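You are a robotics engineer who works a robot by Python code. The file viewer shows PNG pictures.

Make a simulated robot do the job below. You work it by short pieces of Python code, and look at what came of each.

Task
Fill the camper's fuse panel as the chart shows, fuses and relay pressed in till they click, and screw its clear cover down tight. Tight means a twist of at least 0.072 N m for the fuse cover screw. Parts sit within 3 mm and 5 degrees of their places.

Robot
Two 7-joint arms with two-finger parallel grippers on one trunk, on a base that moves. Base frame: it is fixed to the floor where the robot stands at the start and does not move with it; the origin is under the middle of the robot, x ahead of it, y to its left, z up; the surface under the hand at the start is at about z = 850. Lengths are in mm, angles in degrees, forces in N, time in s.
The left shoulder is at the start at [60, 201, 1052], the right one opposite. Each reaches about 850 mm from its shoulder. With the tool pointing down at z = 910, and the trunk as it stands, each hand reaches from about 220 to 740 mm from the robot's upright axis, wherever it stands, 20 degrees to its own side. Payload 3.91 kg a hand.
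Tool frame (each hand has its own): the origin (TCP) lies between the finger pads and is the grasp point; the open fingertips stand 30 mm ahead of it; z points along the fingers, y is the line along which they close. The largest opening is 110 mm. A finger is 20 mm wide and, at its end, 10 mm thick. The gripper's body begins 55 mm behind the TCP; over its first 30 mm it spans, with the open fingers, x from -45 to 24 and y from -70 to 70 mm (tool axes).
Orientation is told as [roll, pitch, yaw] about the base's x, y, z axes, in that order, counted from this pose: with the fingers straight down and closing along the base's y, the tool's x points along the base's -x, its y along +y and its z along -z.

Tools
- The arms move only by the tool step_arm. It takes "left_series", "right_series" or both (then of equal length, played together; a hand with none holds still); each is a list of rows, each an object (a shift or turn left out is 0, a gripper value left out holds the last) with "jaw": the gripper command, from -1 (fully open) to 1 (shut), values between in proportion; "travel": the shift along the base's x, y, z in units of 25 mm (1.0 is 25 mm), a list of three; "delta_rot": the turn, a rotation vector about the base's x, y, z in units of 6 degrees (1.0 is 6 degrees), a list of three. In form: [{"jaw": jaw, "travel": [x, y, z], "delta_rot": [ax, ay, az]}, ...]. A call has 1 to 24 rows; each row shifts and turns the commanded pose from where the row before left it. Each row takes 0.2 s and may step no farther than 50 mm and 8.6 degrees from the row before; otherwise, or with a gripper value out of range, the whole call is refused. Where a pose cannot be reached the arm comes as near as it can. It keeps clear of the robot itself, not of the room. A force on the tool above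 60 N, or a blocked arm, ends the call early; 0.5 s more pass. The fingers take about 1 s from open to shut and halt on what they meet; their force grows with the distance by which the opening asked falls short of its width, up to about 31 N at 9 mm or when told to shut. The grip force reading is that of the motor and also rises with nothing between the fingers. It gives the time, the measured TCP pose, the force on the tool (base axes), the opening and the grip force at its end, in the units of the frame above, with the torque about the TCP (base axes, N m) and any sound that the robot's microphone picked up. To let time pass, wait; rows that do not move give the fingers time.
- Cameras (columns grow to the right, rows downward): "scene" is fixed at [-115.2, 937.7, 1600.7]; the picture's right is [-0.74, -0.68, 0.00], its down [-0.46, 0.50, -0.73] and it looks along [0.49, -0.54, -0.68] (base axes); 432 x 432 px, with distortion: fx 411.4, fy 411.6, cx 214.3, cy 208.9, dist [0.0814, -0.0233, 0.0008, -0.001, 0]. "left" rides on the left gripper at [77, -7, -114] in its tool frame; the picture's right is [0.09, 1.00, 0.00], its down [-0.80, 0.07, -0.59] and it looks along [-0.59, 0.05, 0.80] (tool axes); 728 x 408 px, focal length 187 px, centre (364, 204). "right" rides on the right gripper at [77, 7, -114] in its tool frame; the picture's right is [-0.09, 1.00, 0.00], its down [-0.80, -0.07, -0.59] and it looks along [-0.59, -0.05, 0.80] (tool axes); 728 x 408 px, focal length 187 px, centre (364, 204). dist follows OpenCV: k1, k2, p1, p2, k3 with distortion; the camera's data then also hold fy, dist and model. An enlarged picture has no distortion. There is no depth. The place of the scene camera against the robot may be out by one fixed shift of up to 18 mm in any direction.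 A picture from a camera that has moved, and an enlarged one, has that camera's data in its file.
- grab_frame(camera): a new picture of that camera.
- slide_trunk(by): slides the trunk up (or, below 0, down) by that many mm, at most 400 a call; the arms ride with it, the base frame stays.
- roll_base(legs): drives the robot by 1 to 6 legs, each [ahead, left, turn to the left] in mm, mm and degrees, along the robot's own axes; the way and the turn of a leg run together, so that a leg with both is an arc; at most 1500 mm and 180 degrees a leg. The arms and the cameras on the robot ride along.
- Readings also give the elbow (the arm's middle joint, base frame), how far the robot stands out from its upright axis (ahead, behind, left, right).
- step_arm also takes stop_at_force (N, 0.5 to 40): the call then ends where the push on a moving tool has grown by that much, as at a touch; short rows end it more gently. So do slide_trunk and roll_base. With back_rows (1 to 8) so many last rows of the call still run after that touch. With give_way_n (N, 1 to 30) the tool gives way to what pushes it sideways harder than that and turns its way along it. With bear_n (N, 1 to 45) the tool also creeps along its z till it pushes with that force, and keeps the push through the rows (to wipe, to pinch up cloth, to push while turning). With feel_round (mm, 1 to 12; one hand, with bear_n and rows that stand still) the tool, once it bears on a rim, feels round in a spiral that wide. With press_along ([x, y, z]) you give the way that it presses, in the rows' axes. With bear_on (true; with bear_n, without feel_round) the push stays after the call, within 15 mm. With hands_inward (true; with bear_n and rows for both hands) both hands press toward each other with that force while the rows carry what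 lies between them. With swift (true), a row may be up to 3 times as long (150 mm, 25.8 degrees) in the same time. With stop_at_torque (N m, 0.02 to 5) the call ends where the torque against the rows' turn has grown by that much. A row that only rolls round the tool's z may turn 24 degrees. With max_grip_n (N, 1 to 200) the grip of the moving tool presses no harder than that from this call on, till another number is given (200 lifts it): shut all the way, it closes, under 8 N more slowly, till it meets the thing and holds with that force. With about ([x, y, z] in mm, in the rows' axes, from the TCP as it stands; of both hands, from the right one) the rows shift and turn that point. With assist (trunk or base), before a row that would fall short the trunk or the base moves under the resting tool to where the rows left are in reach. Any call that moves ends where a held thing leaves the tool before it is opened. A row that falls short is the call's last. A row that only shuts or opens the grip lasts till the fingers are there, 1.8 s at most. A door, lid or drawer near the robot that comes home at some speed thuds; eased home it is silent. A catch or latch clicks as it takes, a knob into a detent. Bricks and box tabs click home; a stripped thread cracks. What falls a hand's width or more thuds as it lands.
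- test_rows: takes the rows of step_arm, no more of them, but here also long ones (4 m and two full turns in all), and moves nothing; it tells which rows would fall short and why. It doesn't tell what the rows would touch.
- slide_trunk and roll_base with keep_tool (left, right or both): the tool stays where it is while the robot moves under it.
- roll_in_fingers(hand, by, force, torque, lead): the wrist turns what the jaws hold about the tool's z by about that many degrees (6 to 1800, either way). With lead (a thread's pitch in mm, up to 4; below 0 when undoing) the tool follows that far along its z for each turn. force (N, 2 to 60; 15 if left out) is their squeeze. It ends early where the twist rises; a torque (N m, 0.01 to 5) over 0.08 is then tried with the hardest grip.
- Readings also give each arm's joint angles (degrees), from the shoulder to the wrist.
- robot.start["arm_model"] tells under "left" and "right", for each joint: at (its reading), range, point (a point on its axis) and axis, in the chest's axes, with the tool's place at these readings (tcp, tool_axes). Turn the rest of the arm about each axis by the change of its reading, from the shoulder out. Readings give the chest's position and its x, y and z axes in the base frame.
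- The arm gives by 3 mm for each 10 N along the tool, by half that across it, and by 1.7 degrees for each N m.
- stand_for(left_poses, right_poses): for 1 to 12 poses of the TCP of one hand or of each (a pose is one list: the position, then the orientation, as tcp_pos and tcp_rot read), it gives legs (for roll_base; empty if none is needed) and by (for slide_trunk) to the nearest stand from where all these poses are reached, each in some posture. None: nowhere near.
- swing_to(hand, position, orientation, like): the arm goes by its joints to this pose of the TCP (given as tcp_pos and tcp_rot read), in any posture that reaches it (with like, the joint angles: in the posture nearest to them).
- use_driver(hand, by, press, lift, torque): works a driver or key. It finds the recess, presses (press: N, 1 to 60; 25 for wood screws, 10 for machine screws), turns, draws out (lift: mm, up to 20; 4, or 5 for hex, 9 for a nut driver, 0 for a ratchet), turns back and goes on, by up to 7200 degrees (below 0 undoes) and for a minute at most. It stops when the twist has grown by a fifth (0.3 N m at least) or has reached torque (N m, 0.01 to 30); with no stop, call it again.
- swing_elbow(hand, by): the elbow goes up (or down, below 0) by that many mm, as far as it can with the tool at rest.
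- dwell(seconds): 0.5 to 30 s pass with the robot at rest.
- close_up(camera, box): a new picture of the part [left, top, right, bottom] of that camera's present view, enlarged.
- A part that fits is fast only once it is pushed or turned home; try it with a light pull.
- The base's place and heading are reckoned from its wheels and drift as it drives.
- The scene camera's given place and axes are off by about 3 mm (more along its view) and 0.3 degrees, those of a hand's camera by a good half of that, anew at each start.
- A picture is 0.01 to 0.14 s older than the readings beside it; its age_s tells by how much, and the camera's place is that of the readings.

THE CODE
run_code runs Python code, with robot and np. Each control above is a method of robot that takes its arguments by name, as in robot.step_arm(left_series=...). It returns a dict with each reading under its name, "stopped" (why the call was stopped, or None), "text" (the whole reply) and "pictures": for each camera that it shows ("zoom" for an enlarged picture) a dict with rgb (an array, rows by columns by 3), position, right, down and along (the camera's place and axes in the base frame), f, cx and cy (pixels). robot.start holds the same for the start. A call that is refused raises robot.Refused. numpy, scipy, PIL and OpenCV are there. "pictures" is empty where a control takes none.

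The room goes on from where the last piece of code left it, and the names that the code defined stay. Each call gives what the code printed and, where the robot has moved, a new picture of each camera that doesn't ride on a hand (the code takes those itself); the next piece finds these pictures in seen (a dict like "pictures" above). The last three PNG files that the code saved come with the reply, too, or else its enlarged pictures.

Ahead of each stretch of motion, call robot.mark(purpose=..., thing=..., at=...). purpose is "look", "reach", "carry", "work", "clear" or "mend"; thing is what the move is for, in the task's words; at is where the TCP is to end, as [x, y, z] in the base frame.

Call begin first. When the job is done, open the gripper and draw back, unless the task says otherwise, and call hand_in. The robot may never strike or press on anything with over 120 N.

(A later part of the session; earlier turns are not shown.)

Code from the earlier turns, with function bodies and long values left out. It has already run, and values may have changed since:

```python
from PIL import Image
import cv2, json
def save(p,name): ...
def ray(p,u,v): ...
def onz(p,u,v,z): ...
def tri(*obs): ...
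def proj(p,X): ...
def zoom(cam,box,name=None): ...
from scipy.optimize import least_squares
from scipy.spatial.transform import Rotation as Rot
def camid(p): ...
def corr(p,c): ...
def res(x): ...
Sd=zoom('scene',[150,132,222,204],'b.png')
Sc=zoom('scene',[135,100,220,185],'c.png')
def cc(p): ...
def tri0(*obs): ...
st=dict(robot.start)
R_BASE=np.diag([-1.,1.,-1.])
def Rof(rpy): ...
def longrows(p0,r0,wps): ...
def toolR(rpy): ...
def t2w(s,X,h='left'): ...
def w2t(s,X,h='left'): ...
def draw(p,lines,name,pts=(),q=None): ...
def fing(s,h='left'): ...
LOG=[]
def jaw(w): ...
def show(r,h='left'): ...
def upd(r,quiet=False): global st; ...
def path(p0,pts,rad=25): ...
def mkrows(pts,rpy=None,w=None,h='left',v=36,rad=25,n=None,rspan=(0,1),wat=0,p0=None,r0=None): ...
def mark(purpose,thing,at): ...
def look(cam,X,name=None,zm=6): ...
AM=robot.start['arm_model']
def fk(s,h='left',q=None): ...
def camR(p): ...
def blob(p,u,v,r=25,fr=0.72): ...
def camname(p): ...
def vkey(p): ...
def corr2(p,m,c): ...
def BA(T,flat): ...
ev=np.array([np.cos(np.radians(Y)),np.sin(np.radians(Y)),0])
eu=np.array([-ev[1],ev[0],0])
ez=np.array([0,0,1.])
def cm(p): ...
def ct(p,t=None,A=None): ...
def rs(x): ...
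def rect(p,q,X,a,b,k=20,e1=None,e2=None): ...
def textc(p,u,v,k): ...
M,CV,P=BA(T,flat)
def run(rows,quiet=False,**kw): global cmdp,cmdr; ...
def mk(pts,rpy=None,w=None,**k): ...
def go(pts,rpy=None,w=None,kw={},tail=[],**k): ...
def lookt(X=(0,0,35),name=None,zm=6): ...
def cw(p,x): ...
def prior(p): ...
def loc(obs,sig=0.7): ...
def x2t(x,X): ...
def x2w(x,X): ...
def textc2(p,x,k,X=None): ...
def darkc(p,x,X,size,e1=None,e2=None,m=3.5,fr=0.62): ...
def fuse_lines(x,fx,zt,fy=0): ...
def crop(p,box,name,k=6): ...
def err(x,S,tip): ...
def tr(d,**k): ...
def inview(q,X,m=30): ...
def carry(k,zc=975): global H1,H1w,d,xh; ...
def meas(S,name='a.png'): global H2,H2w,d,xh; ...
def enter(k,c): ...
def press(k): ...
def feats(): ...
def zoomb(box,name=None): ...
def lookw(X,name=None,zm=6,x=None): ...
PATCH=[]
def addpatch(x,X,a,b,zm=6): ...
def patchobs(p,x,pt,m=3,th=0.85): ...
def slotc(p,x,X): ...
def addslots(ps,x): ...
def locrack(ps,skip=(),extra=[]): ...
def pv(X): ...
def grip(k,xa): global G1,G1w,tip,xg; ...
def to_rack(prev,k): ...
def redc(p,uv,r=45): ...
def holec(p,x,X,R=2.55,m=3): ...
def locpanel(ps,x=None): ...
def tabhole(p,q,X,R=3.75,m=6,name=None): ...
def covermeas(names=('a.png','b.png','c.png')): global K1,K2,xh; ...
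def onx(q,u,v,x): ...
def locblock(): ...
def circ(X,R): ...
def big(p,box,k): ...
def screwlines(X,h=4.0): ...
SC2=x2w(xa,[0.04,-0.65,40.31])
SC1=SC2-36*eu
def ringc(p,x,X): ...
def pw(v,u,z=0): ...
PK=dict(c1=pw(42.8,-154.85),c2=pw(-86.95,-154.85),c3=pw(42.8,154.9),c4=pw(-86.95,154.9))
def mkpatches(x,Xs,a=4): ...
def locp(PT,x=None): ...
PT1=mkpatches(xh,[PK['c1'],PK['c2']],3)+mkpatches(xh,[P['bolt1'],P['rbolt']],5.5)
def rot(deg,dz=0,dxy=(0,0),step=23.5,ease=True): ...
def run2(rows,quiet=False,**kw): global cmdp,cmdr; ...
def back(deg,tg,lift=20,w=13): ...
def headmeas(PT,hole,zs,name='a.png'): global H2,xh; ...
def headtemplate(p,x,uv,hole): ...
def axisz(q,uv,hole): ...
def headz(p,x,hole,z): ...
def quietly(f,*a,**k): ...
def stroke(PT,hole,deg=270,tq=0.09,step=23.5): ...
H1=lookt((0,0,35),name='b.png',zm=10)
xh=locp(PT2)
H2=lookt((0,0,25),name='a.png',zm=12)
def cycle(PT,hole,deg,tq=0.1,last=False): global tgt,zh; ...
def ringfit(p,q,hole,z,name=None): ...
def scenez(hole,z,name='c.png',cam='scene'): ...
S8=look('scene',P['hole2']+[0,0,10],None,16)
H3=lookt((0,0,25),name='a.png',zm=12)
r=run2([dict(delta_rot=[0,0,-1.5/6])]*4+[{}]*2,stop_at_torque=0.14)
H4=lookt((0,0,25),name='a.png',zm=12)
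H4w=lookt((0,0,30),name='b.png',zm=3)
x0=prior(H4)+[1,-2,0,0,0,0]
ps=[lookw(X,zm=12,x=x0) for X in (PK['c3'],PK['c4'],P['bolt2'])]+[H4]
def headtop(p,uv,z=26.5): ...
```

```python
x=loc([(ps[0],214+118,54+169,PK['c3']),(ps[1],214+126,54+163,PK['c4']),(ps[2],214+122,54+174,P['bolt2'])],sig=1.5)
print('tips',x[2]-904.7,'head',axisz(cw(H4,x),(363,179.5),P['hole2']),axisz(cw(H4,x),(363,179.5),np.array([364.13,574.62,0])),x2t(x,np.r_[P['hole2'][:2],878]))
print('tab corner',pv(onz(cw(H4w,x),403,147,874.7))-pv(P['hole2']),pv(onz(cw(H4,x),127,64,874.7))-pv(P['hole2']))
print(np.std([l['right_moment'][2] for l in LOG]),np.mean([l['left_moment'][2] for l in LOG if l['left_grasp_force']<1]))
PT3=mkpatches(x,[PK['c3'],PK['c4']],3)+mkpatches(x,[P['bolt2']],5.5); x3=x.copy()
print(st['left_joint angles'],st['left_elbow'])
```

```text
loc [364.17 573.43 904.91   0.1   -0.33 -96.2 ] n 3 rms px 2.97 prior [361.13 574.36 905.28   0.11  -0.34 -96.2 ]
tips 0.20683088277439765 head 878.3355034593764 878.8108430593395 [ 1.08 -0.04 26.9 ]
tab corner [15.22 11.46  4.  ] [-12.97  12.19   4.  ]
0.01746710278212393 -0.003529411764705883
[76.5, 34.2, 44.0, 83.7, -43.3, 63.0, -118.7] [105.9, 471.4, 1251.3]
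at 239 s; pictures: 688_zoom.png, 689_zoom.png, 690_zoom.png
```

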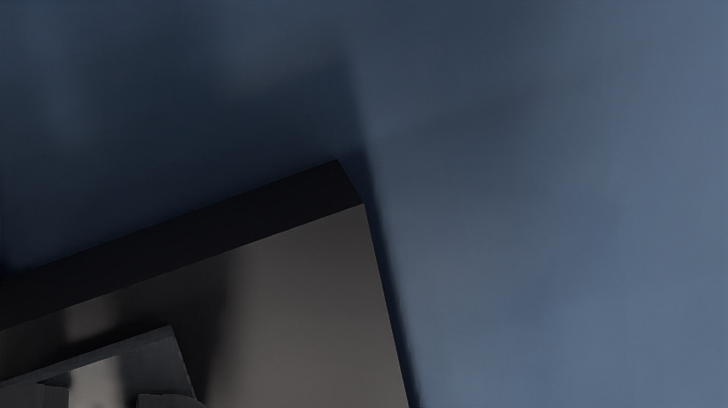

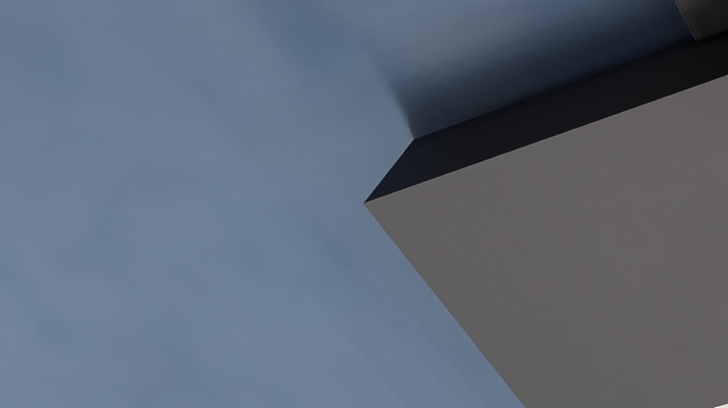

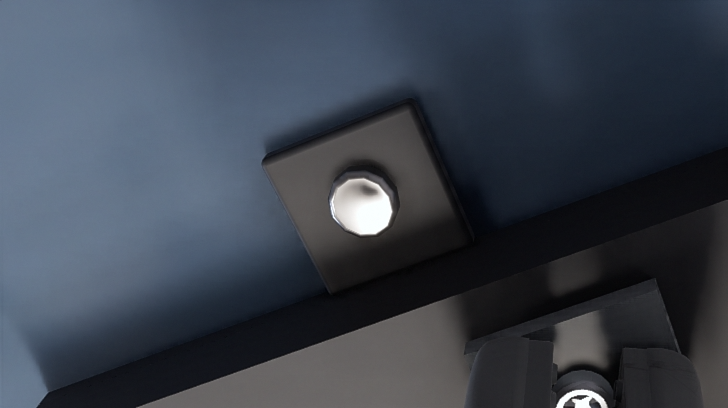

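```python
r=run2([{'jaw':1.0}])
r=run2([dict(delta_rot=[0,0,-3/6])]*5,stop_at_torque=0.14)
H5=lookt((0,0,25),name='a.png',zm=12)
def ringuv(p):
    g=np.asarray(p['rgb'],float).mean(2); q=ct(p); X=np.array([0,0,26.5]); im,W=rect(p,q,X,7,7,k=15,e1=np.array([-1.,0,0]),e2=np.array([0,1.,0])); g=im.astype(np.float32).mean(2)
    yy,xx=np.mgrid[:135,:135]; r=np.hypot(yy-67,xx-67)/15; tp=((r>2.85)&(r<3.65)).astype(np.float32); mk_=((r>2.2)&(r<4.3)).astype(np.float32)
    tp=(tp-tp.sum()/mk_.sum())*mk_; c=cv2.matchTemplate(g,tp,cv2.TM_CCORR); i,j=np.unravel_index(np.argmax(c),c.shape); return proj(q,W[i+67,j+67])
Image.fromarray(np.hstack([headtop(p,ringuv(p)) for p in(H4,H5)])).save('b.png')
```

```text
t 239.5 pos [362.3, 575.6, 904.0] rot [0.1, -0.4, -96.2] F [0.0, 0.3, 1.0] M [-0.03, 0.01, 0.02] w 8.1 g 23.1 stop None
   > left_mean force: [-0.27, -0.38, -0.26]
   > right_mean force: [0.23, -0.32, 0.27]
   > left joints allow a turn about the tool's z of: [60.0, -360.0]
t 240.8 pos [362.2, 575.7, 904.0] rot [0.0, -0.3, -111.1] F [-0.5, -0.9, 0.3] M [0.01, 0.01, 0.04] w 8.1 g 24.0 stop None
   > left joints allow a turn about the tool's z of: [50.0, -360.0]
at 241 s; pictures: scene, a.png, b.png
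```

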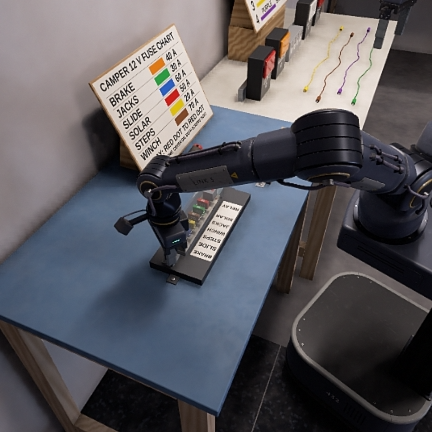

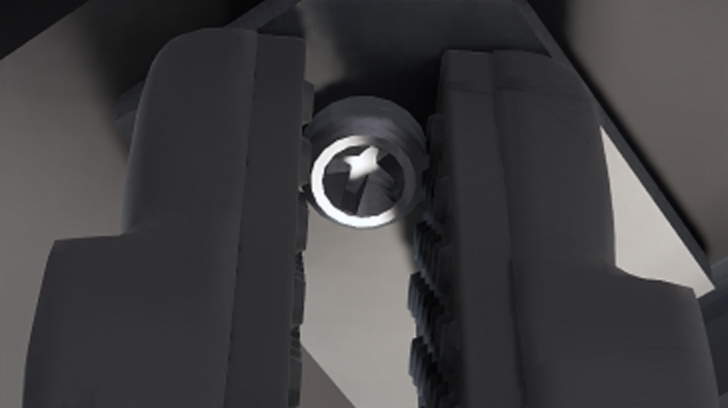

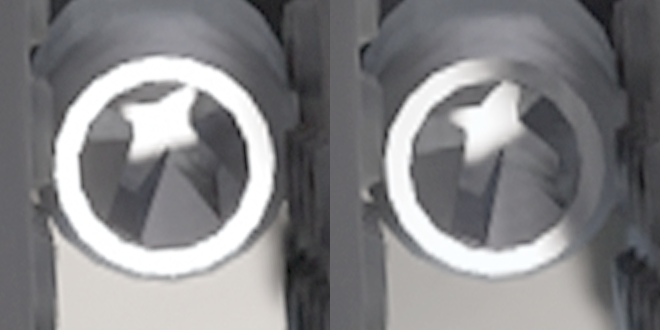

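```python
run2([{'jaw':jaw(12.8)},dict(tr([0,0.4,0.4]),delta_rot=[0,0,8/6])]+rot(52,ease=False))
H6=lookt((0,0,25),zm=12)
run2([{'jaw':1.0}]); H7=lookt((0,0,25),zm=12)
r=run2([dict(delta_rot=[0,0,-7/6])]*8,stop_at_torque=0.11)
H8=lookt((0,0,25),name='a.png',zm=12)
Image.fromarray(np.hstack([headtop(p,ringuv(p)) for p in(H6,H7,H8)])).save('b.png')
x=locp(PT3,prior(H8)+[2,-1,0,0,0,0]); print('tips',x[2]-904.7)
```

```text
t 242.7 pos [362.1, 576.1, 904.2] rot [0.1, -0.3, -51.2] F [0.2, 0.4, 0.6] M [0.02, 0.0, -0.04] w 12.9 g 0.1 stop None
   > left joints allow a turn about the tool's z of: [110.0, -310.0]
t 243.5 pos [362.3, 575.8, 904.1] rot [0.0, -0.2, -51.2] F [-0.1, -1.1, 1.2] M [0.0, 0.08, 0.03] w 8.0 g 30.5 stop None
   > left_mean force: [0.07, -0.26, 0.0]
   > right_mean force: [0.03, -0.09, -0.08]
   > left joints allow a turn about the tool's z of: [110.0, -310.0]
t 246.3 pos [362.4, 576.6, 904.6] rot [-0.1, -0.2, -107.3] F [-0.6, 0.0, -0.4] M [-0.02, 0.03, 0.01] w 7.6 g 30.7 stop None
   > left joints allow a turn about the tool's z of: [50.0, -360.0]
loc [ 363.4   574.06  903.6    -0.1    -0.29 -107.41] n 3 rms px 2.02 prior [ 361.84  577.15  904.9    -0.07   -0.22 -107.37]
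loc [ 363.4   574.11  903.78   -0.11   -0.29 -107.4 ] n 3 rms px 2.2 prior [ 361.84  577.15  904.9    -0.07   -0.22 -107.37]
tips -0.9243635759464723
at 246 s; pictures: scene, a.png, b.png
```

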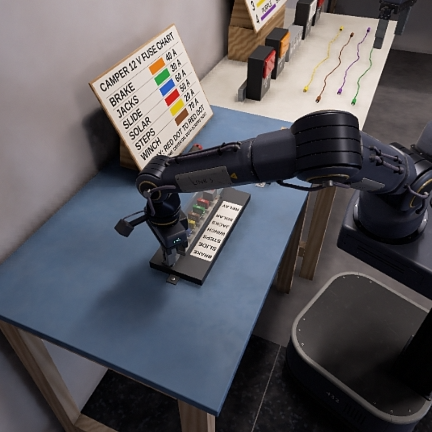

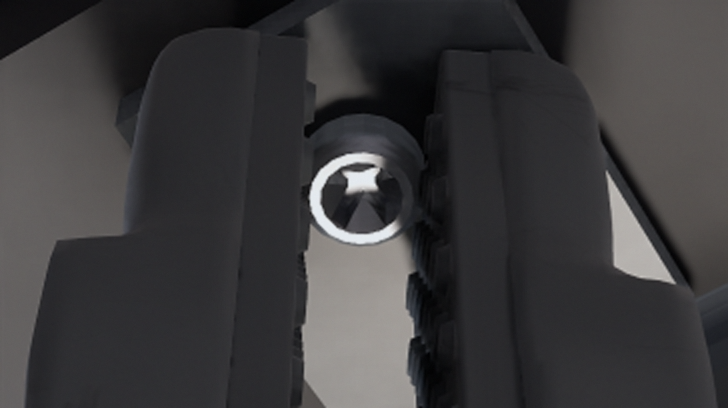

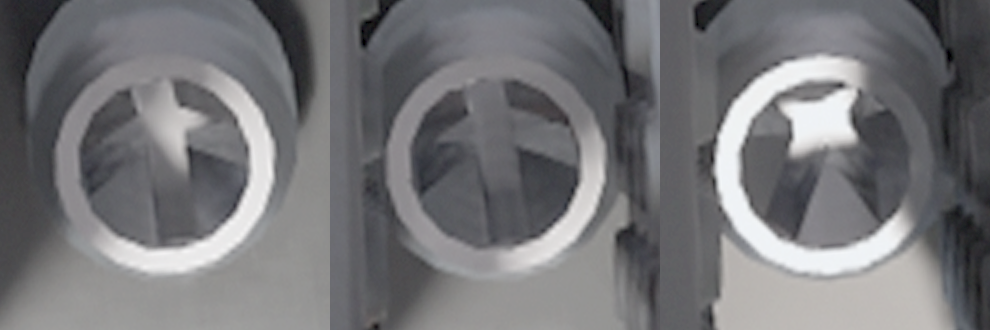

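```python
cmdp=np.array([364.2,579.0,904.3]); cmdr=np.array([-0.05,-0.2,-107.3])
mark('clear','second fuse cover screw',cmdp+[0,0,50]); run2([{'jaw':jaw(13)}])
tg=P['hole1']+[0.1,4.6,0]; tg[2]=915
mark('reach','first fuse cover screw',[tg[0],tg[1],906])
p1=cmdp+[0,0,10]
rows=mk([np.r_[(cmdp+5*eu)[:2],988],np.r_[(tg-14*eu)[:2],988],np.r_[(tg-5*eu)[:2],930],tg],[0,0,66.8],rad=24,v=30,p0=p1,n=23,rspan=(0,1))
rv=np.sum([r_['delta_rot'] for r_ in rows],0); w_=np.ones(23); w_[0]=0.6; w_[-2:]=[0.6,0.0]; w_/=w_.sum()
for r_,a in zip(rows,w_): r_['delta_rot']=[float(b) for b in rv*a]
print(rv*6,max(np.linalg.norm(r_['delta_rot'])*6 for r_ in rows))
run2([tr([0,0,10])]+rows)
H1=lookt((0,0,35),name='a.png',zm=6); H1w=lookt((0,0,35),name='b.png',zm=2.5); print(prior(H1),cmdp,st['left_joint angles'])
scenez(P['hole2'],879); S2a=look('scene',P['hole2']+[0,0,6],'c.png',24)
```

```text
t 247.1 pos [362.4, 576.2, 905.3] rot [0.1, -0.4, -107.4] F [0.6, 0.6, 0.5] M [0.0, -0.02, -0.01] w 12.6 g 0.1 stop None
   > left_mean force: [0.41, 0.17, -0.81]
   > right_mean force: [0.15, -0.18, -0.17]
   > left joints allow a turn about the tool's z of: [50.0, -360.0]
[  0.18   0.26 174.1 ] 8.212268718052282
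Traceback (most recent call last):
  File "code98", line 11, in <module>
    run2([tr([0,0,10])]+rows)
    ~~~~^^^^^^^^^^^^^^^^^^^^^
  File "code75", line 11, in run2
    p0=cmdp.copy(); r=run(rows,quiet,**kw)
                      ~~~^^^^^^^^^^^^^^^^^
  File "code21", line 6, in run
    r=upd(robot.step_arm(left_series=rows,**kw),quiet)
          ~~~~~~~~~~~~~~^^^^^^^^^^^^^^^^^^^^^^^
Refused: the rows must be a list of 1 to 24 entries
at 247 s; pictures: scene
```

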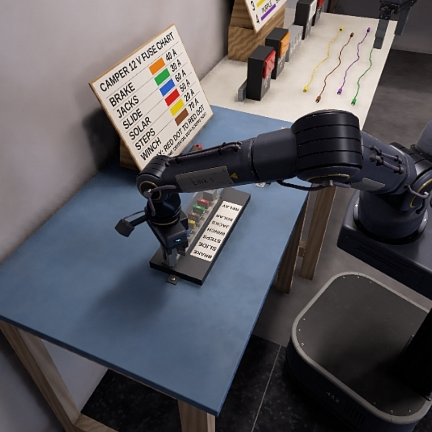

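```python
rows=mk([np.r_[(cmdp+5*eu)[:2],988],np.r_[(tg-14*eu)[:2],988],np.r_[(tg-5*eu)[:2],930],tg],None,rad=24,p0=p1,n=23)
w_=np.ones(23); w_[0]=0.6; w_[-2:]=[0.6,0.0]; w_/=w_.sum()
for r_,a in zip(rows,w_): r_['delta_rot']=[float(b) for b in rv*a]
run2([tr([0,0,10])]+rows)
H1=lookt((0,0,35),name='a.png',zm=6); H1w=lookt((0,0,35),name='b.png',zm=2.5); print(prior(H1),cmdp,st['left_joint angles'])
scenez(P['hole2'],879); S2a=look('scene',P['hole2']+[0,0,6],'c.png',24)
```

```text
t 252.2 pos [450.2, 318.7, 916.8] rot [0.4, 0.0, 66.7] F [0.0, -0.2, 0.3] M [-0.02, 0.01, 0.01] w 12.6 g 0.1 stop None
   > left joints allow a turn about the tool's z of: [270.0, -170.0]
[452.28 319.28 917.5    0.46   0.09  66.78] [451.97 321.65 915.  ] [29.2, 29.1, 22.3, 101.0, -38.2, 55.1, 80.4]
scene head top 878.64
at 252 s; pictures: scene, a.png, b.png, c.png
```

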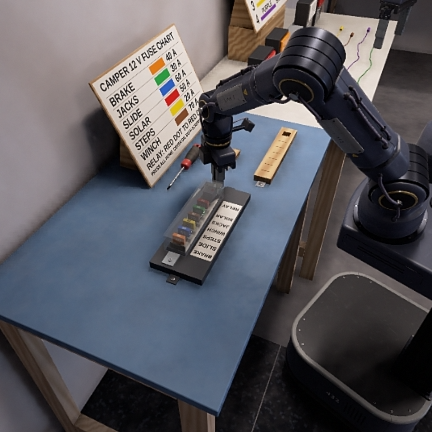

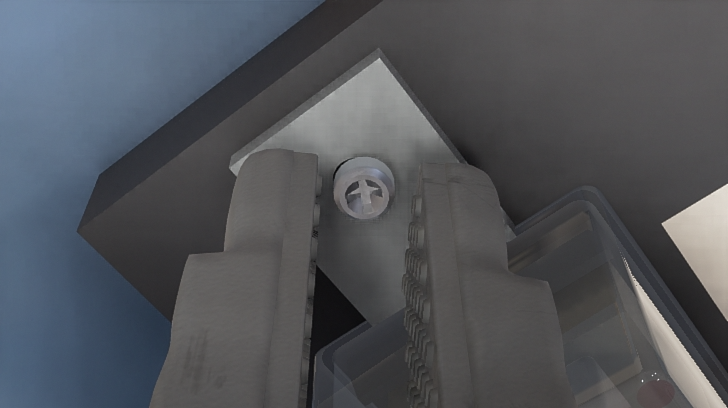

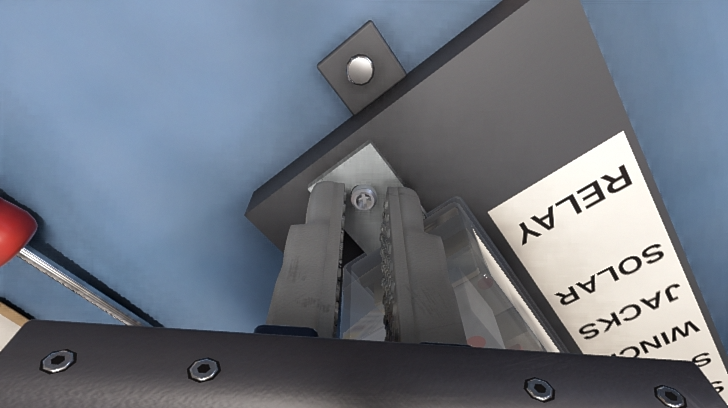

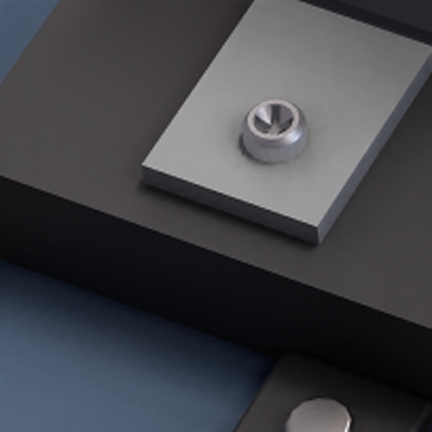

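```python
x0=prior(H1)+[0,-2.5,0,0,0,0]
pp=[lookw(PATCH[i][0],zm=6,x=x0) for i in (0,1)]
o=[a for a in (patchobs(p,x0,PATCH[i],5,0.7) for p,i in zip(pp,(0,1))) if a]
xh=loc([(H1,78,232,PK['c1']),(H1w,360,70,P['bolt1'])]+o)
print(x2t(xh,np.r_[P['hole1'][:2],878]),'off',cmdp-xh[:3],'head',axisz(cw(H1,xh),(363.5,196.5),P['hole1']))
print('tab',pv(onz(cw(H1,xh),380,58,874.7))-pv(P['hole1']),pv(onz(cw(H1,xh),229,167,874.7))-pv(P['hole1']))
PT4=mkpatches(xh,[PK['c1']],3)+mkpatches(xh,[P['bolt1']],5.5)+PATCH[:2]
cmdr=np.array([0.3,0.05,66.75])
go([np.r_[P['hole1'][:2]+0.5*(np.array([0.1,4.6])+cmdp[:2]-xh[:2]),cmdp[2]+906.4-xh[2]+0.3]],[0,0,66.75],n=3)
headmeas(PT4,P['hole1'],[880.2])
```

```text
loc [452.18 316.88 916.97   0.47   0.08  66.81] n 4 rms px 0.42 prior [452.28 319.28 917.5    0.46   0.09  66.78]
[-0.09  0.04 38.97] off [-0.21  4.77 -1.97] head 879.4063302102036
tab [-13.36 -14.     4.  ] [ 14.61 -14.18   4.  ]
t 253.1 pos [451.5, 319.6, 904.9] rot [0.0, 0.1, 66.6] F [0.3, -2.5, -0.3] M [0.02, 0.01, -0.04] w 12.2 g 0.1 stop None
   > left joints allow a turn about the tool's z of: [270.0, -170.0]
loc [451.75 316.77 906.55   0.04   0.17  66.68] n 4 rms px 0.18 prior [453.46 318.72 906.17  -0.     0.2   66.68]
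loc [451.76 316.78 906.54   0.04   0.18  66.67] n 4 rms px 0.21 prior [453.46 318.72 906.17  -0.     0.2   66.68]
axis in tool [-0.38 -0.01 28.54] tips over tab 1.84 off [ 0.05  4.96 -1.81]
at 253 s; pictures: scene, a.png
```

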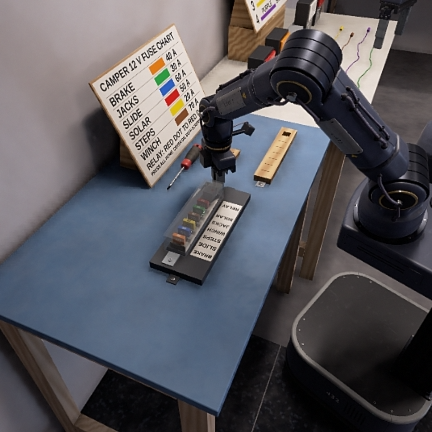

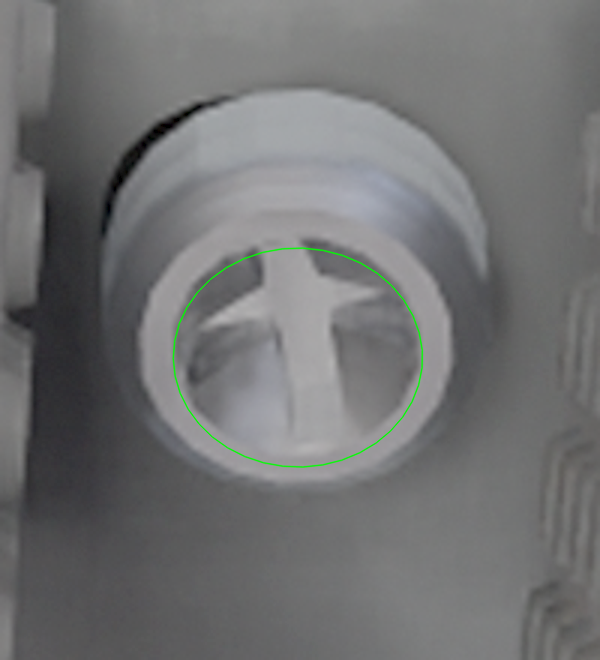

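```python
mark('work','turn the first fuse cover screw down',cmdp)
r=run2([{'jaw':1.0}]); Ha=lookt((0,0,25),zm=12)
r=run2(rot(-174,-0.4),stop_at_torque=0.1); Hb=lookt((0,0,25),zm=12)
Image.fromarray(np.hstack([headtop(p,ringuv(p)) for p in(Ha,Hb)])).save('b.png')
if not r['stopped']:
    back(253,[451.95,321.5,904.8],w=12.6); headmeas(PT1,P['hole1'],[879.5]); print(axisz(cw(H2,xh),ringuv(H2),P['hole1']))
    look('right',P['hole1']+[0,0,5],'c.png',16)
```

```text
t 253.7 pos [451.4, 319.6, 904.6] rot [0.0, 0.1, 66.6] F [1.8, -0.8, 1.7] M [-0.03, -0.02, 0.0] w 7.7 g 31.8 stop None
   > left_mean force: [1.47, -1.57, 0.78]
   > right_mean force: [-0.11, 0.32, 0.08]
   > left joints allow a turn about the tool's z of: [270.0, -170.0]
t 255.9 pos [449.8, 318.8, 905.4] rot [-0.1, 0.1, -107.6] F [1.1, -1.5, 3.4] M [-0.09, -0.02, 0.04] w 7.9 g 30.3 stop None
   > left joints allow a turn about the tool's z of: [100.0, -340.0]
t 259.7 pos [451.1, 318.1, 905.3] rot [0.0, -0.1, 145.8] F [-1.3, 0.5, -0.1] M [-0.03, -0.03, 0.02] w 12.8 g 0.1 stop None
   > left joints allow a turn about the tool's z of: [350.0, -90.0]
loc [452.59 315.61 906.62   0.06  -0.08 145.77] n 4 rms px 0.17 prior [451.35 318.86 905.02   0.03  -0.1  145.84]
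loc [452.63 315.58 906.68   0.05  -0.1  145.76] n 4 rms px 0.15 prior [451.35 318.86 905.02   0.03  -0.1  145.84]
axis in tool [-1.41 -0.81 28.68] tips over tab 1.98 off [-0.68  5.92 -1.88]
878.2226490411523
at 260 s; pictures: scene, b.png, a.png, c.png
```

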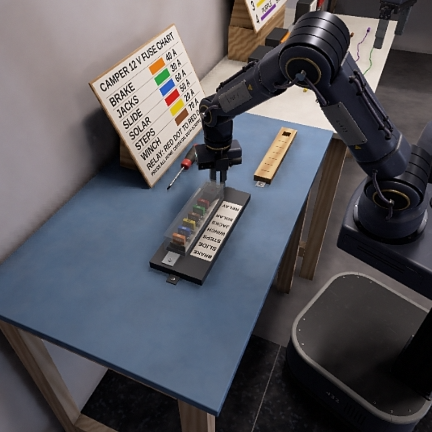

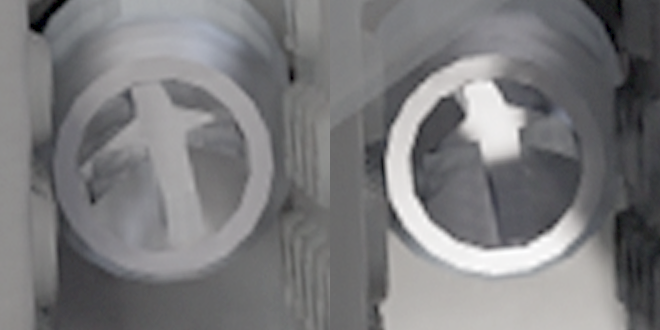

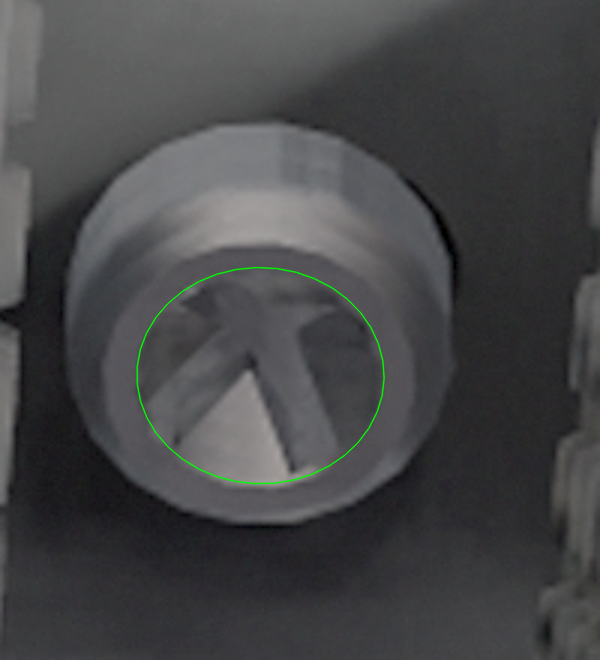

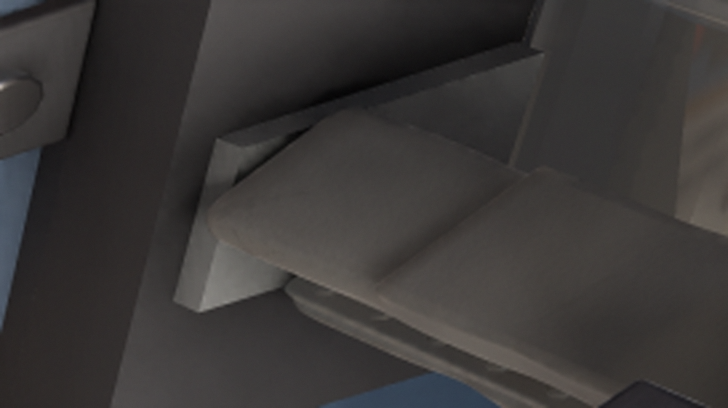

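```python
r=run2([tr([-0.35,0.4,-0.4]),{'jaw':1.0}]); Ha=lookt((0,0,25),zm=12); x=quietly(locp,PT1); print(x2t(x,np.r_[P['hole1'][:2],878]),x[2]-904.7); c0=cmdp.copy()
assert abs(x2t(x,np.r_[P['hole1'][:2],878])[0])<1.0 and x[2]>905.3
r=run2(rot(-253,-0.55),stop_at_torque=0.1); Hb=lookt((0,0,25),name='a.png',zm=12)
Image.fromarray(np.hstack([headtop(p,ringuv(p)) for p in(Ha,Hb)])).save('b.png')
look('right',P['hole1']+[0,0,5],'c.png',16);
```

```text
t 260.6 pos [450.9, 317.7, 904.7] rot [0.1, -0.1, 145.8] F [0.4, 0.6, 0.5] M [0.0, -0.02, -0.01] w 8.0 g 30.5 stop None
   > left joints allow a turn about the tool's z of: [350.0, -90.0]
[-0.84 -0.1  27.92] 1.2175103051330325
t 263.4 pos [451.1, 320.5, 904.1] rot [-0.3, -0.1, -107.3] F [-0.8, 0.4, 2.0] M [-0.05, 0.0, 0.0] w 8.0 g 31.2 stop None
   > left joints allow a turn about the tool's z of: [100.0, -340.0]
at 263 s; pictures: scene, a.png, b.png, c.png
```

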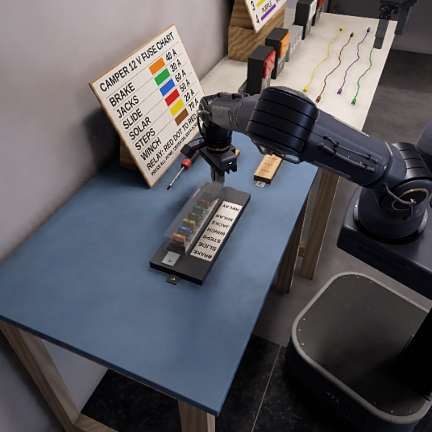

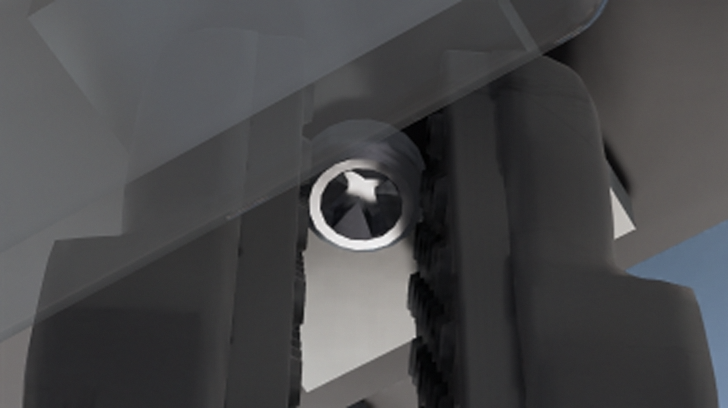

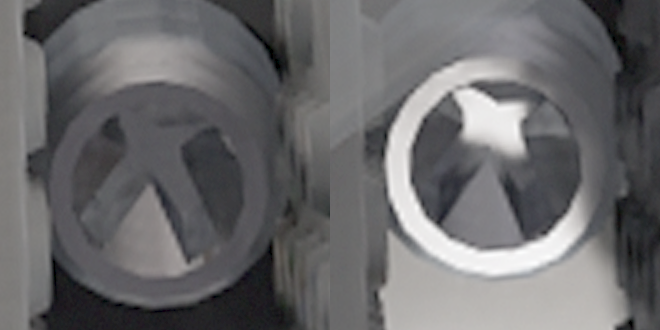

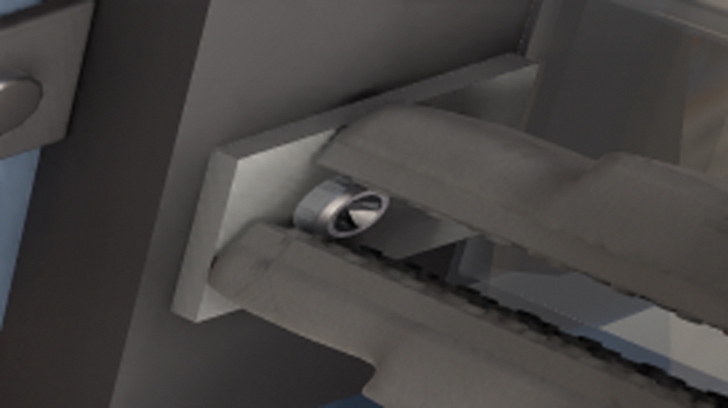

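```python
back(200,[451.8,321.6,904.9],w=12.6); headmeas(PT4,P['hole1'],[879.0])
a=x2t(xh,np.r_[P['hole1'][:2],878]); assert np.abs(a[:2]).max()<1.5 and 0.6<xh[2]-904.7<2.3
r=run2([{'jaw':1.0}]); Ha=lookt((0,0,25),zm=12)
r=run2(rot(-170,-0.3,step=18),stop_at_torque=0.1); Hb=lookt((0,0,25),zm=12)
Image.fromarray(np.hstack([headtop(p,ringuv(p)) for p in(Ha,Hb)])).save('b.png')
look('right',P['hole1']+[0,0,5],'c.png',16);
```

```text
t 267.1 pos [452.0, 320.4, 905.7] rot [-0.1, 0.2, 93.0] F [-1.3, -1.0, 0.5] M [0.0, -0.04, 0.0] w 12.8 g 0.0 stop None
   > left joints allow a turn about the tool's z of: [300.0, -140.0]
loc [451.34 316.78 910.18  -2.68   0.48  93.22] n 3 rms px 11.81 prior [452.47 320.74 905.65  -0.05   0.26  93.05]
loc [452.38 317.46 905.94  -0.04   0.26  93.01] n 2 rms px 0.08 prior [452.47 320.74 905.65  -0.05   0.26  93.05]
axis in tool [ 0.25  0.55 27.94] tips over tab 1.24 off [-0.58  4.14 -1.04]
t 267.8 pos [451.4, 320.5, 904.5] rot [0.0, 0.3, 93.1] F [-0.3, -0.2, 0.8] M [0.02, 0.0, -0.01] w 7.3 g 30.8 stop None
   > left_mean force: [-0.03, -0.14, 0.14]
   > right_mean force: [0.46, -0.08, -0.19]
   > left joints allow a turn about the tool's z of: [300.0, -140.0]
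t 270.7 pos [450.9, 318.5, 905.2] rot [-0.3, 0.2, -75.4] F [-0.1, 0.1, 0.5] M [0.08, 0.05, -0.03] w 7.4 g 31.1 stop stopped in row 11 (left hand): the torque grew by the amount asked; the commanded pose is now the measured one
   > left joints allow a turn about the tool's z of: [130.0, -310.0]
   > stopped in row 11 (left hand): the torque grew by the amount asked; the commanded pose is now the measured one
at 271 s; pictures: scene, a.png, b.png, c.png
```

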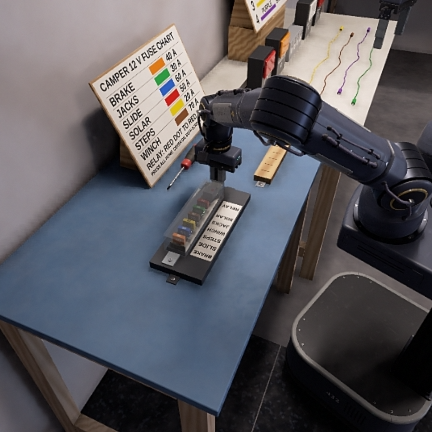

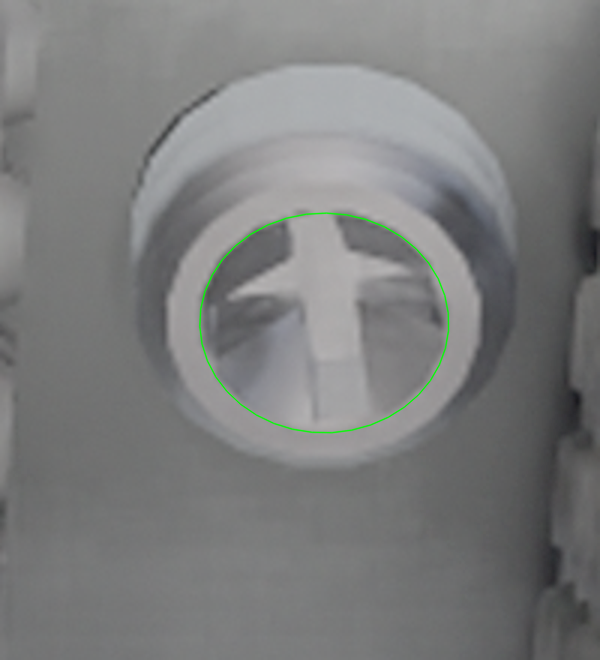

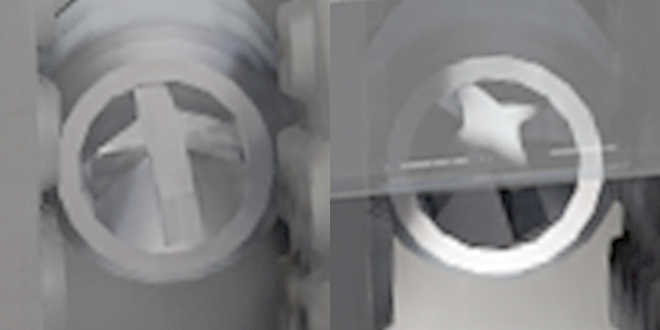

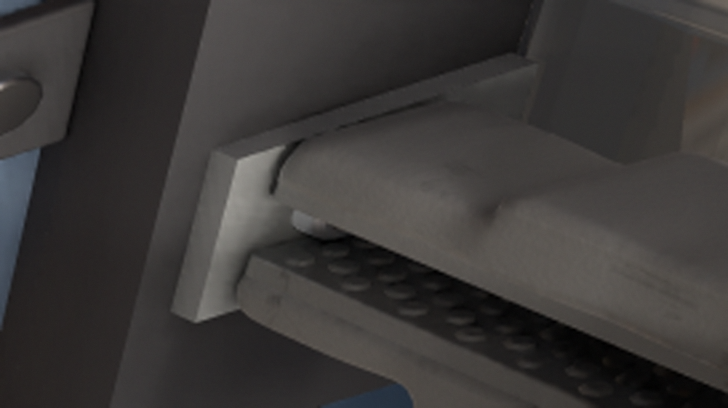

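```python
D1=look('scene',[600,300,866],'a.png',6)
D2=look('right',[600,300,866],'b.png',5)
D3=zoom('scene',[80,70,210,200],'c.png'); D3['cam']='scene'
```

```text
at 271 s; pictures: a.png, b.png, c.png
```

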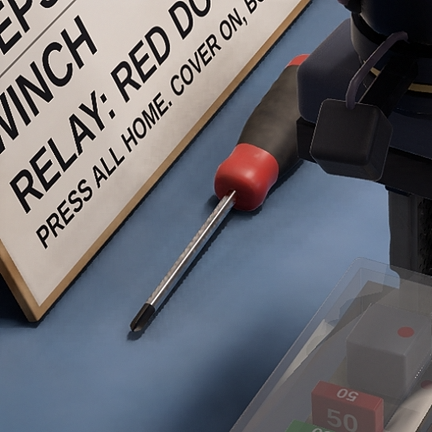

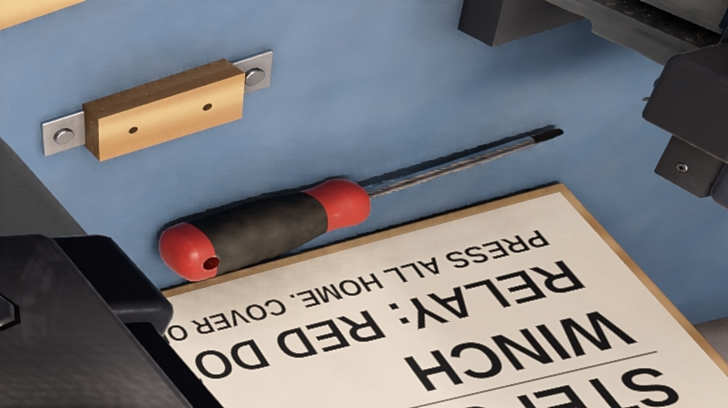

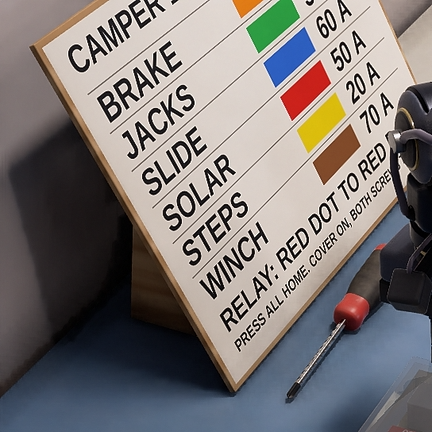

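```python
D4=zoomb([0,0,728,408],'a.png'); x4=prior(D4); print(x4)
D5=lookw([595,320,866],'b.png',3,x4)
D6=look('scene',x2w(x4,[0,0,-80]),'c.png',4)
```

```text
[449.8  316.81 906.74  -0.3    0.22 -75.39]
at 271 s; pictures: a.png, b.png, c.png
```

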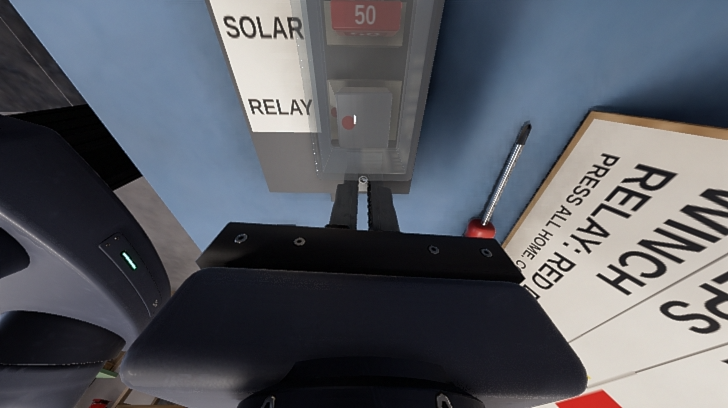

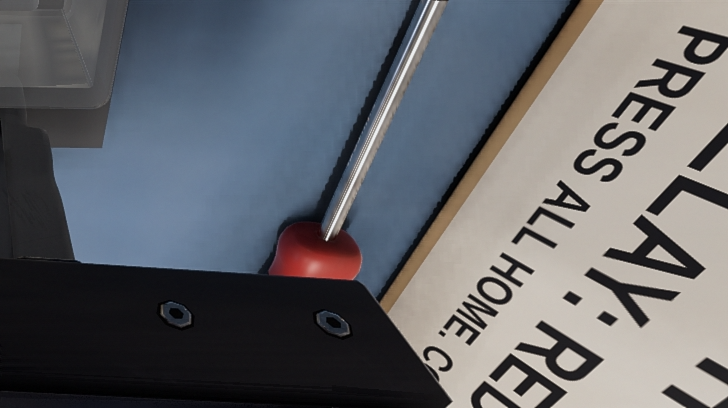

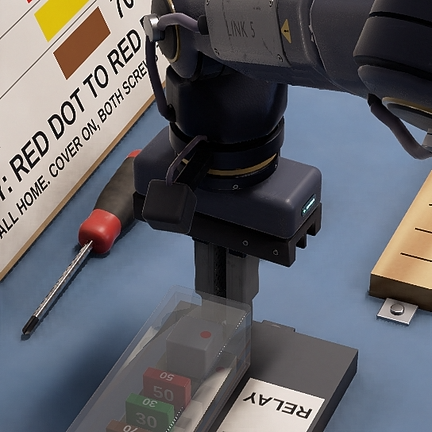

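```python
x0=x4+[2,0,0,0,0,0]
pp=[lookw(PATCH[i][0],zm=6,x=x0) for i in (0,1)]
o=[a for a in (patchobs(p,x0,PATCH[i],5,0.6) for p,i in zip(pp,(0,1))) if a]
x4=loc([(D5,103,148,PK['c1']),(Hb,*ringuv(Hb),np.r_[P['hole1'][:2],878.7])]+o)
# refit the parked right camera on the block holes and plate corner
Rk=[(D2,133.5,130,np.r_[SC1[:2],866]),(D2,207.5,107,np.r_[SC2[:2],866]),(D2,493,46,PK['c1'])]
for p,u,v,X in Rk: print('right cam resid',proj(cm(p),X)-[u,v])
print(D2['position'])
q4=cw(D4,x4);q5=cw(D5,x4)
DT,e=tri((cm(D1),132,330),(cm(D2),564,130),(q4,528.5,122)); print('tip',DT,e,pv(DT))
DN,e=tri((cm(D1),232,195),(q5,328,234)); print('neck',DN,e,pv(DN))
DH,e=tri((cm(Sd),284.5,82),(cm(D2),210.5,264)); print('hang hole top',DH,e,pv(DH))
CL,e=tri((cm(D1),40,306),(cm(D2),559,193),(q4,594.5,119)); print('chart paper corner',CL,e,pv(CL))
CW,e=tri((cm(D3),205,268),(cm(D2),653,334)); print('W',CW,e,pv(CW))
o_,d_=ray(cm(D3),42,48); CT=o_+d_*((CL-o_)@eu)/(d_@eu); print('top',CT,pv(CT),'lean',np.degrees(np.arctan2((CT-CL)@ev,CT[2]-CL[2])))
print('bottom right',pv(onz(cm(Sc),395,67,CL[2])))
box=lambda xs,ys,z:[x2w(x4,X) for X in[(xs[0],-ys,z),(xs[1],-ys,z),(xs[1],ys,z),(xs[0],ys,z),(xs[0],-ys,z)]]
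draw(big(cm(D6),(100,40,360,320),3),[box((-20,20),62,-55),box((-25,25),62,-80),box((-25,25),62,-105),[x2w(x4,[42*np.cos(t),42*np.sin(t),-120]) for t in np.linspace(0,6.3,30)],box((65,100),18,-135)],'a.png')
DTp=lookw(DT,'b.png',12,x4)
```

```text
loc [452.17 316.79 905.59  -0.31   0.23 -75.53] n 4 rms px 0.56 prior [449.8  316.81 906.74  -0.3    0.22 -75.39]
right cam resid [-2.55 -0.71]
right cam resid [-2.58 -0.73]
right cam resid [-3.11  0.58]
[ 231.7 -195.  1289.5]
tip [564.47 399.66 856.78] [0.62, 0.65, 1.27] [133.25 -93.94 -13.91]
neck [599.19 302.1  861.35] [0.07, 0.07] [ 134.72 -197.48   -9.35]
hang hole top [624.2  218.29 882.52] [0.6, 0.6] [ 131.41 -284.89   11.83]
chart paper corner [606.76 418.38 860.14] [0.66, 1.06, 0.58] [179.32 -89.83 -10.55]
W [639.8  406.77 947.75] [5.1, 5.1] [ 206.87 -111.46   77.05]
top [ 727.55  459.45 1130.48] [306.9  -89.83 259.78] lean 25.263827293406184
bottom right [ 180.07 -509.31  -10.55]
at 271 s; pictures: a.png, b.png
```

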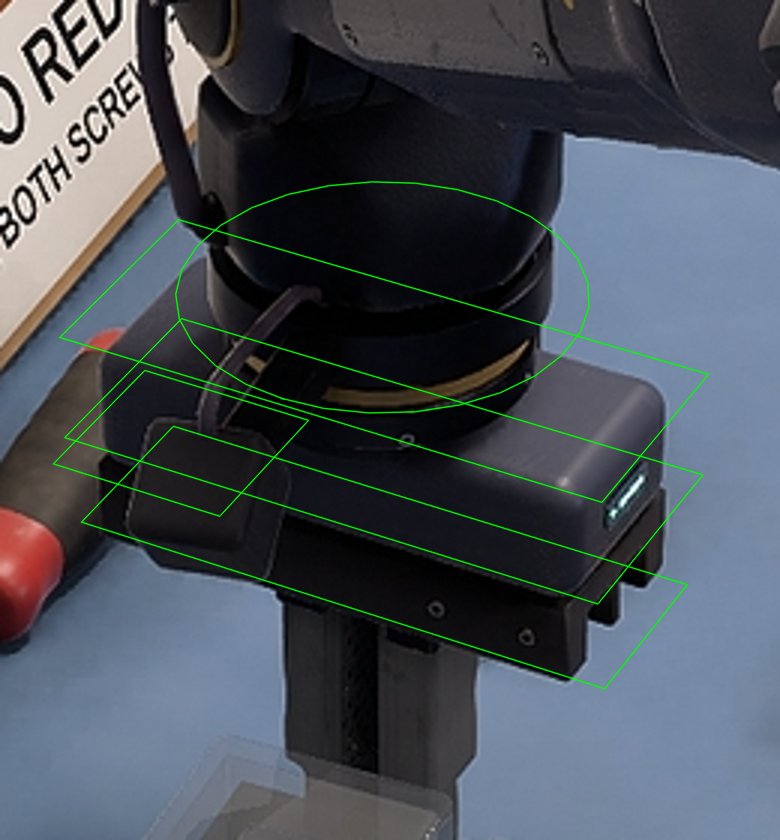

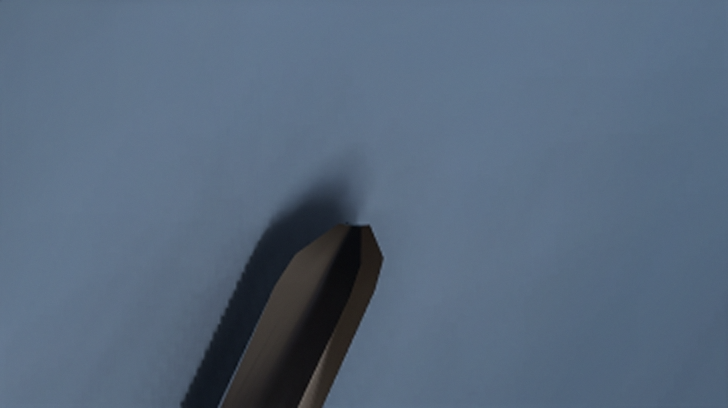

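```python
cmdp=x4[:3]+[0.0,4.5,-1.0]; cmdr=np.array([-0.3,0.22,-75.45])
def rpy_of(xa_,za_):
    R=np.array([xa_,np.cross(za_,xa_),za_]).T; return Rot.from_matrix(R@R_BASE).as_euler('xyz',degrees=True)
al=np.radians(45); zP=np.sin(al)*eu-np.cos(al)*ez; xP=np.cos(al)*eu+np.sin(al)*ez
rP=rpy_of(xP,zP); GP=pw(134.7,-252,0); GP[2]=865; pP=GP-24.5*zP; print(pP,rP)
def usepose(hole,phi,h=0,gam=42,L=158,g=24.5):
    e=np.array([np.cos(np.radians(phi)),np.sin(np.radians(phi)),0]); ga=np.radians(gam)
    z=-np.sin(ga)*e-np.cos(ga)*ez; x=np.cos(ga)*e-np.sin(ga)*ez
    return np.r_[hole[:2],876+h+L]-g*z+[0,4.5,0],rpy_of(x,z)
pre=[(cmdp+[0,0,60],cmdr),(pP+[-10,0,60],rP),(pP+[0,4,0],rP),(pP+[-20,0,80],rP)]
print(robot.test_rows(left_series=longrows(cmdp,cmdr,pre))['text'])
def ik(p,rpy,q0,j3=None):
    Rt=Rof(rpy); rg=np.array(AM['left']['range'])
    def f(q):
        X,e=fk(st,'left',q); r=np.r_[X-p,5*np.degrees((Rof(e)*Rt.inv()).as_rotvec()),0.01*(q-q0)]
        return r if j3 is None else np.r_[r,0.05*(q[2]-j3)]
    s=least_squares(f,np.clip(q0,rg[:,0]+.1,rg[:,1]-.1),bounds=(rg[:,0],rg[:,1])); return s.x,np.linalg.norm(s.fun[:6])
q=np.array(st['left_joint angles']); print(q); qP,e=ik(pP,rP,q); print('pick',qP,e)
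for hk in('hole1','hole2'):
    q=qP
    for phi in range(60,331,30):
        q,e=ik(*usepose(P[hk],phi),q,j3=10); print(hk,phi,q.round(0),round(e,1))
```

```text
[622.3  234.08 882.32] [  0.    45.   -71.22]
every row is in reach
[ 47.8  37.7  48.5 101.5 -55.3  63.5 -50.3]
pick [ -1.76  79.7   23.21  36.05 -77.94 104.97 -47.86] 0.007365658700371998
hole1 60 [  28.   36.   13.   64.    3.  106. -133.] 0.0
hole1 90 [  34.   24.   10.   79.   16.   86. -117.] 0.0
hole1 120 [  39.   12.   10.   97.   25.   64. -103.] 0.0
hole1 150 [ 37.   1.  10. 113.  30.  39. -83.] 0.0
hole1 180 [ 27.  -5.  12. 124. -14.  15. -10.] 0.0
hole1 210 [  8.   1.  11. 125. -76.  38.  83.] 0.0
hole1 240 [ -3.  13.  10. 115. -73.  66. 110.] 0.0
hole1 270 [ -5.  25.  10.  99. -63.  87. 127.] 0.0
hole1 300 [ -2.  35.  10.  82. -53. 103. 143.] 0.0
hole1 330 [  3.  42.   8.  65. -41. 115. 159.] 0.0
hole2 60 [  45.   39.   -8.   44.   -0.  115. -168.] 52.7
hole2 90 [  65.   41.   24.   40.    0.  115. -134.] 17.2
hole2 120 [  68.   31.   11.   55.   21.   99. -119.] 0.0
hole2 150 [  73.   17.   10.   78.   32.   74. -106.] 0.0
hole2 180 [ 73.   5.  10.  97.  39.  48. -90.] 0.0
hole2 210 [ 64.  -2.  11. 109.  23.  20. -48.] 0.0
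hole2 240 [ 49.  -1.  11. 112. -65.  28.  67.] 0.0
hole2 270 [ 36.   9.  10. 103. -71.  58.  99.] 0.0
hole2 300 [ 32.  21.  10.  86. -65.  82. 116.] 0.0
hole2 330 [ 33.  33.  10.  64. -56. 103. 130.] 0.0
at 271 s; pictures: scene
```

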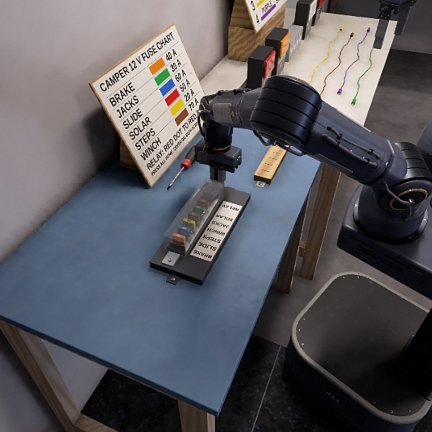

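```python
be=np.radians(2.5); Rb=Rot.from_rotvec(-be*eu).as_matrix()
zP=Rb@(np.sin(al)*eu-np.cos(al)*ez); xP=Rb@(np.cos(al)*eu+np.sin(al)*ez); print(zP@ev)
rP=rpy_of(xP,zP); pP=GP-25*zP
mark('clear','first fuse cover screw',cmdp+[0,0,30]); run2([{'jaw':jaw(16)}])
OFFD=np.array([0.3,4.3,-1.2])
mark('reach','screwdriver',pP+OFFD)
tg=pP+OFFD+[0,0,32]-3*ev
go([cmdp+[0,0,50]-6*eu,tg+[0,0,35]-10*ev,tg],rP,w=44,wat=0.15,rad=24,v=24,rspan=(0.12,0.9))
A1=lookt((0,0,45),name='a.png',zm=2.5); print(prior(A1),cmdp,rP,st['left_joint angles'],st['left_elbow'])
S9=look('scene',GP+[0,0,30],'b.png',5); R9=look('right',P['hole1']+[0,0,5],'c.png',20)
```

```text
0.030843564597231924
t 271.7 pos [451.3, 318.0, 905.5] rot [-0.4, 0.3, -75.6] F [0.5, 0.1, 0.8] M [0.01, 0.03, -0.03] w 15.4 g 0.0 stop None
   > left_mean force: [-0.47, 0.17, -0.2]
   > right_mean force: [-0.07, 0.03, 0.0]
   > left joints allow a turn about the tool's z of: [130.0, -310.0]
t 275.3 pos [618.2, 234.5, 913.1] rot [3.8, 45.0, -68.6] F [-0.3, 0.1, 0.6] M [-0.03, 0.01, -0.01] w 43.8 g 0.1 stop None
   > left joints allow a turn about the tool's z of: [120.0, -220.0]
[618.48 231.56 912.62   3.86  45.07 -68.52] [619.14 236.83 913.46] [  3.53  44.95 -68.72] [-2.5, 73.9, 21.3, 42.4, -75.9, 104.3, -44.9] [385.4, 218.6, 1145.5]
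at 275 s; pictures: scene, a.png, b.png, c.png
```

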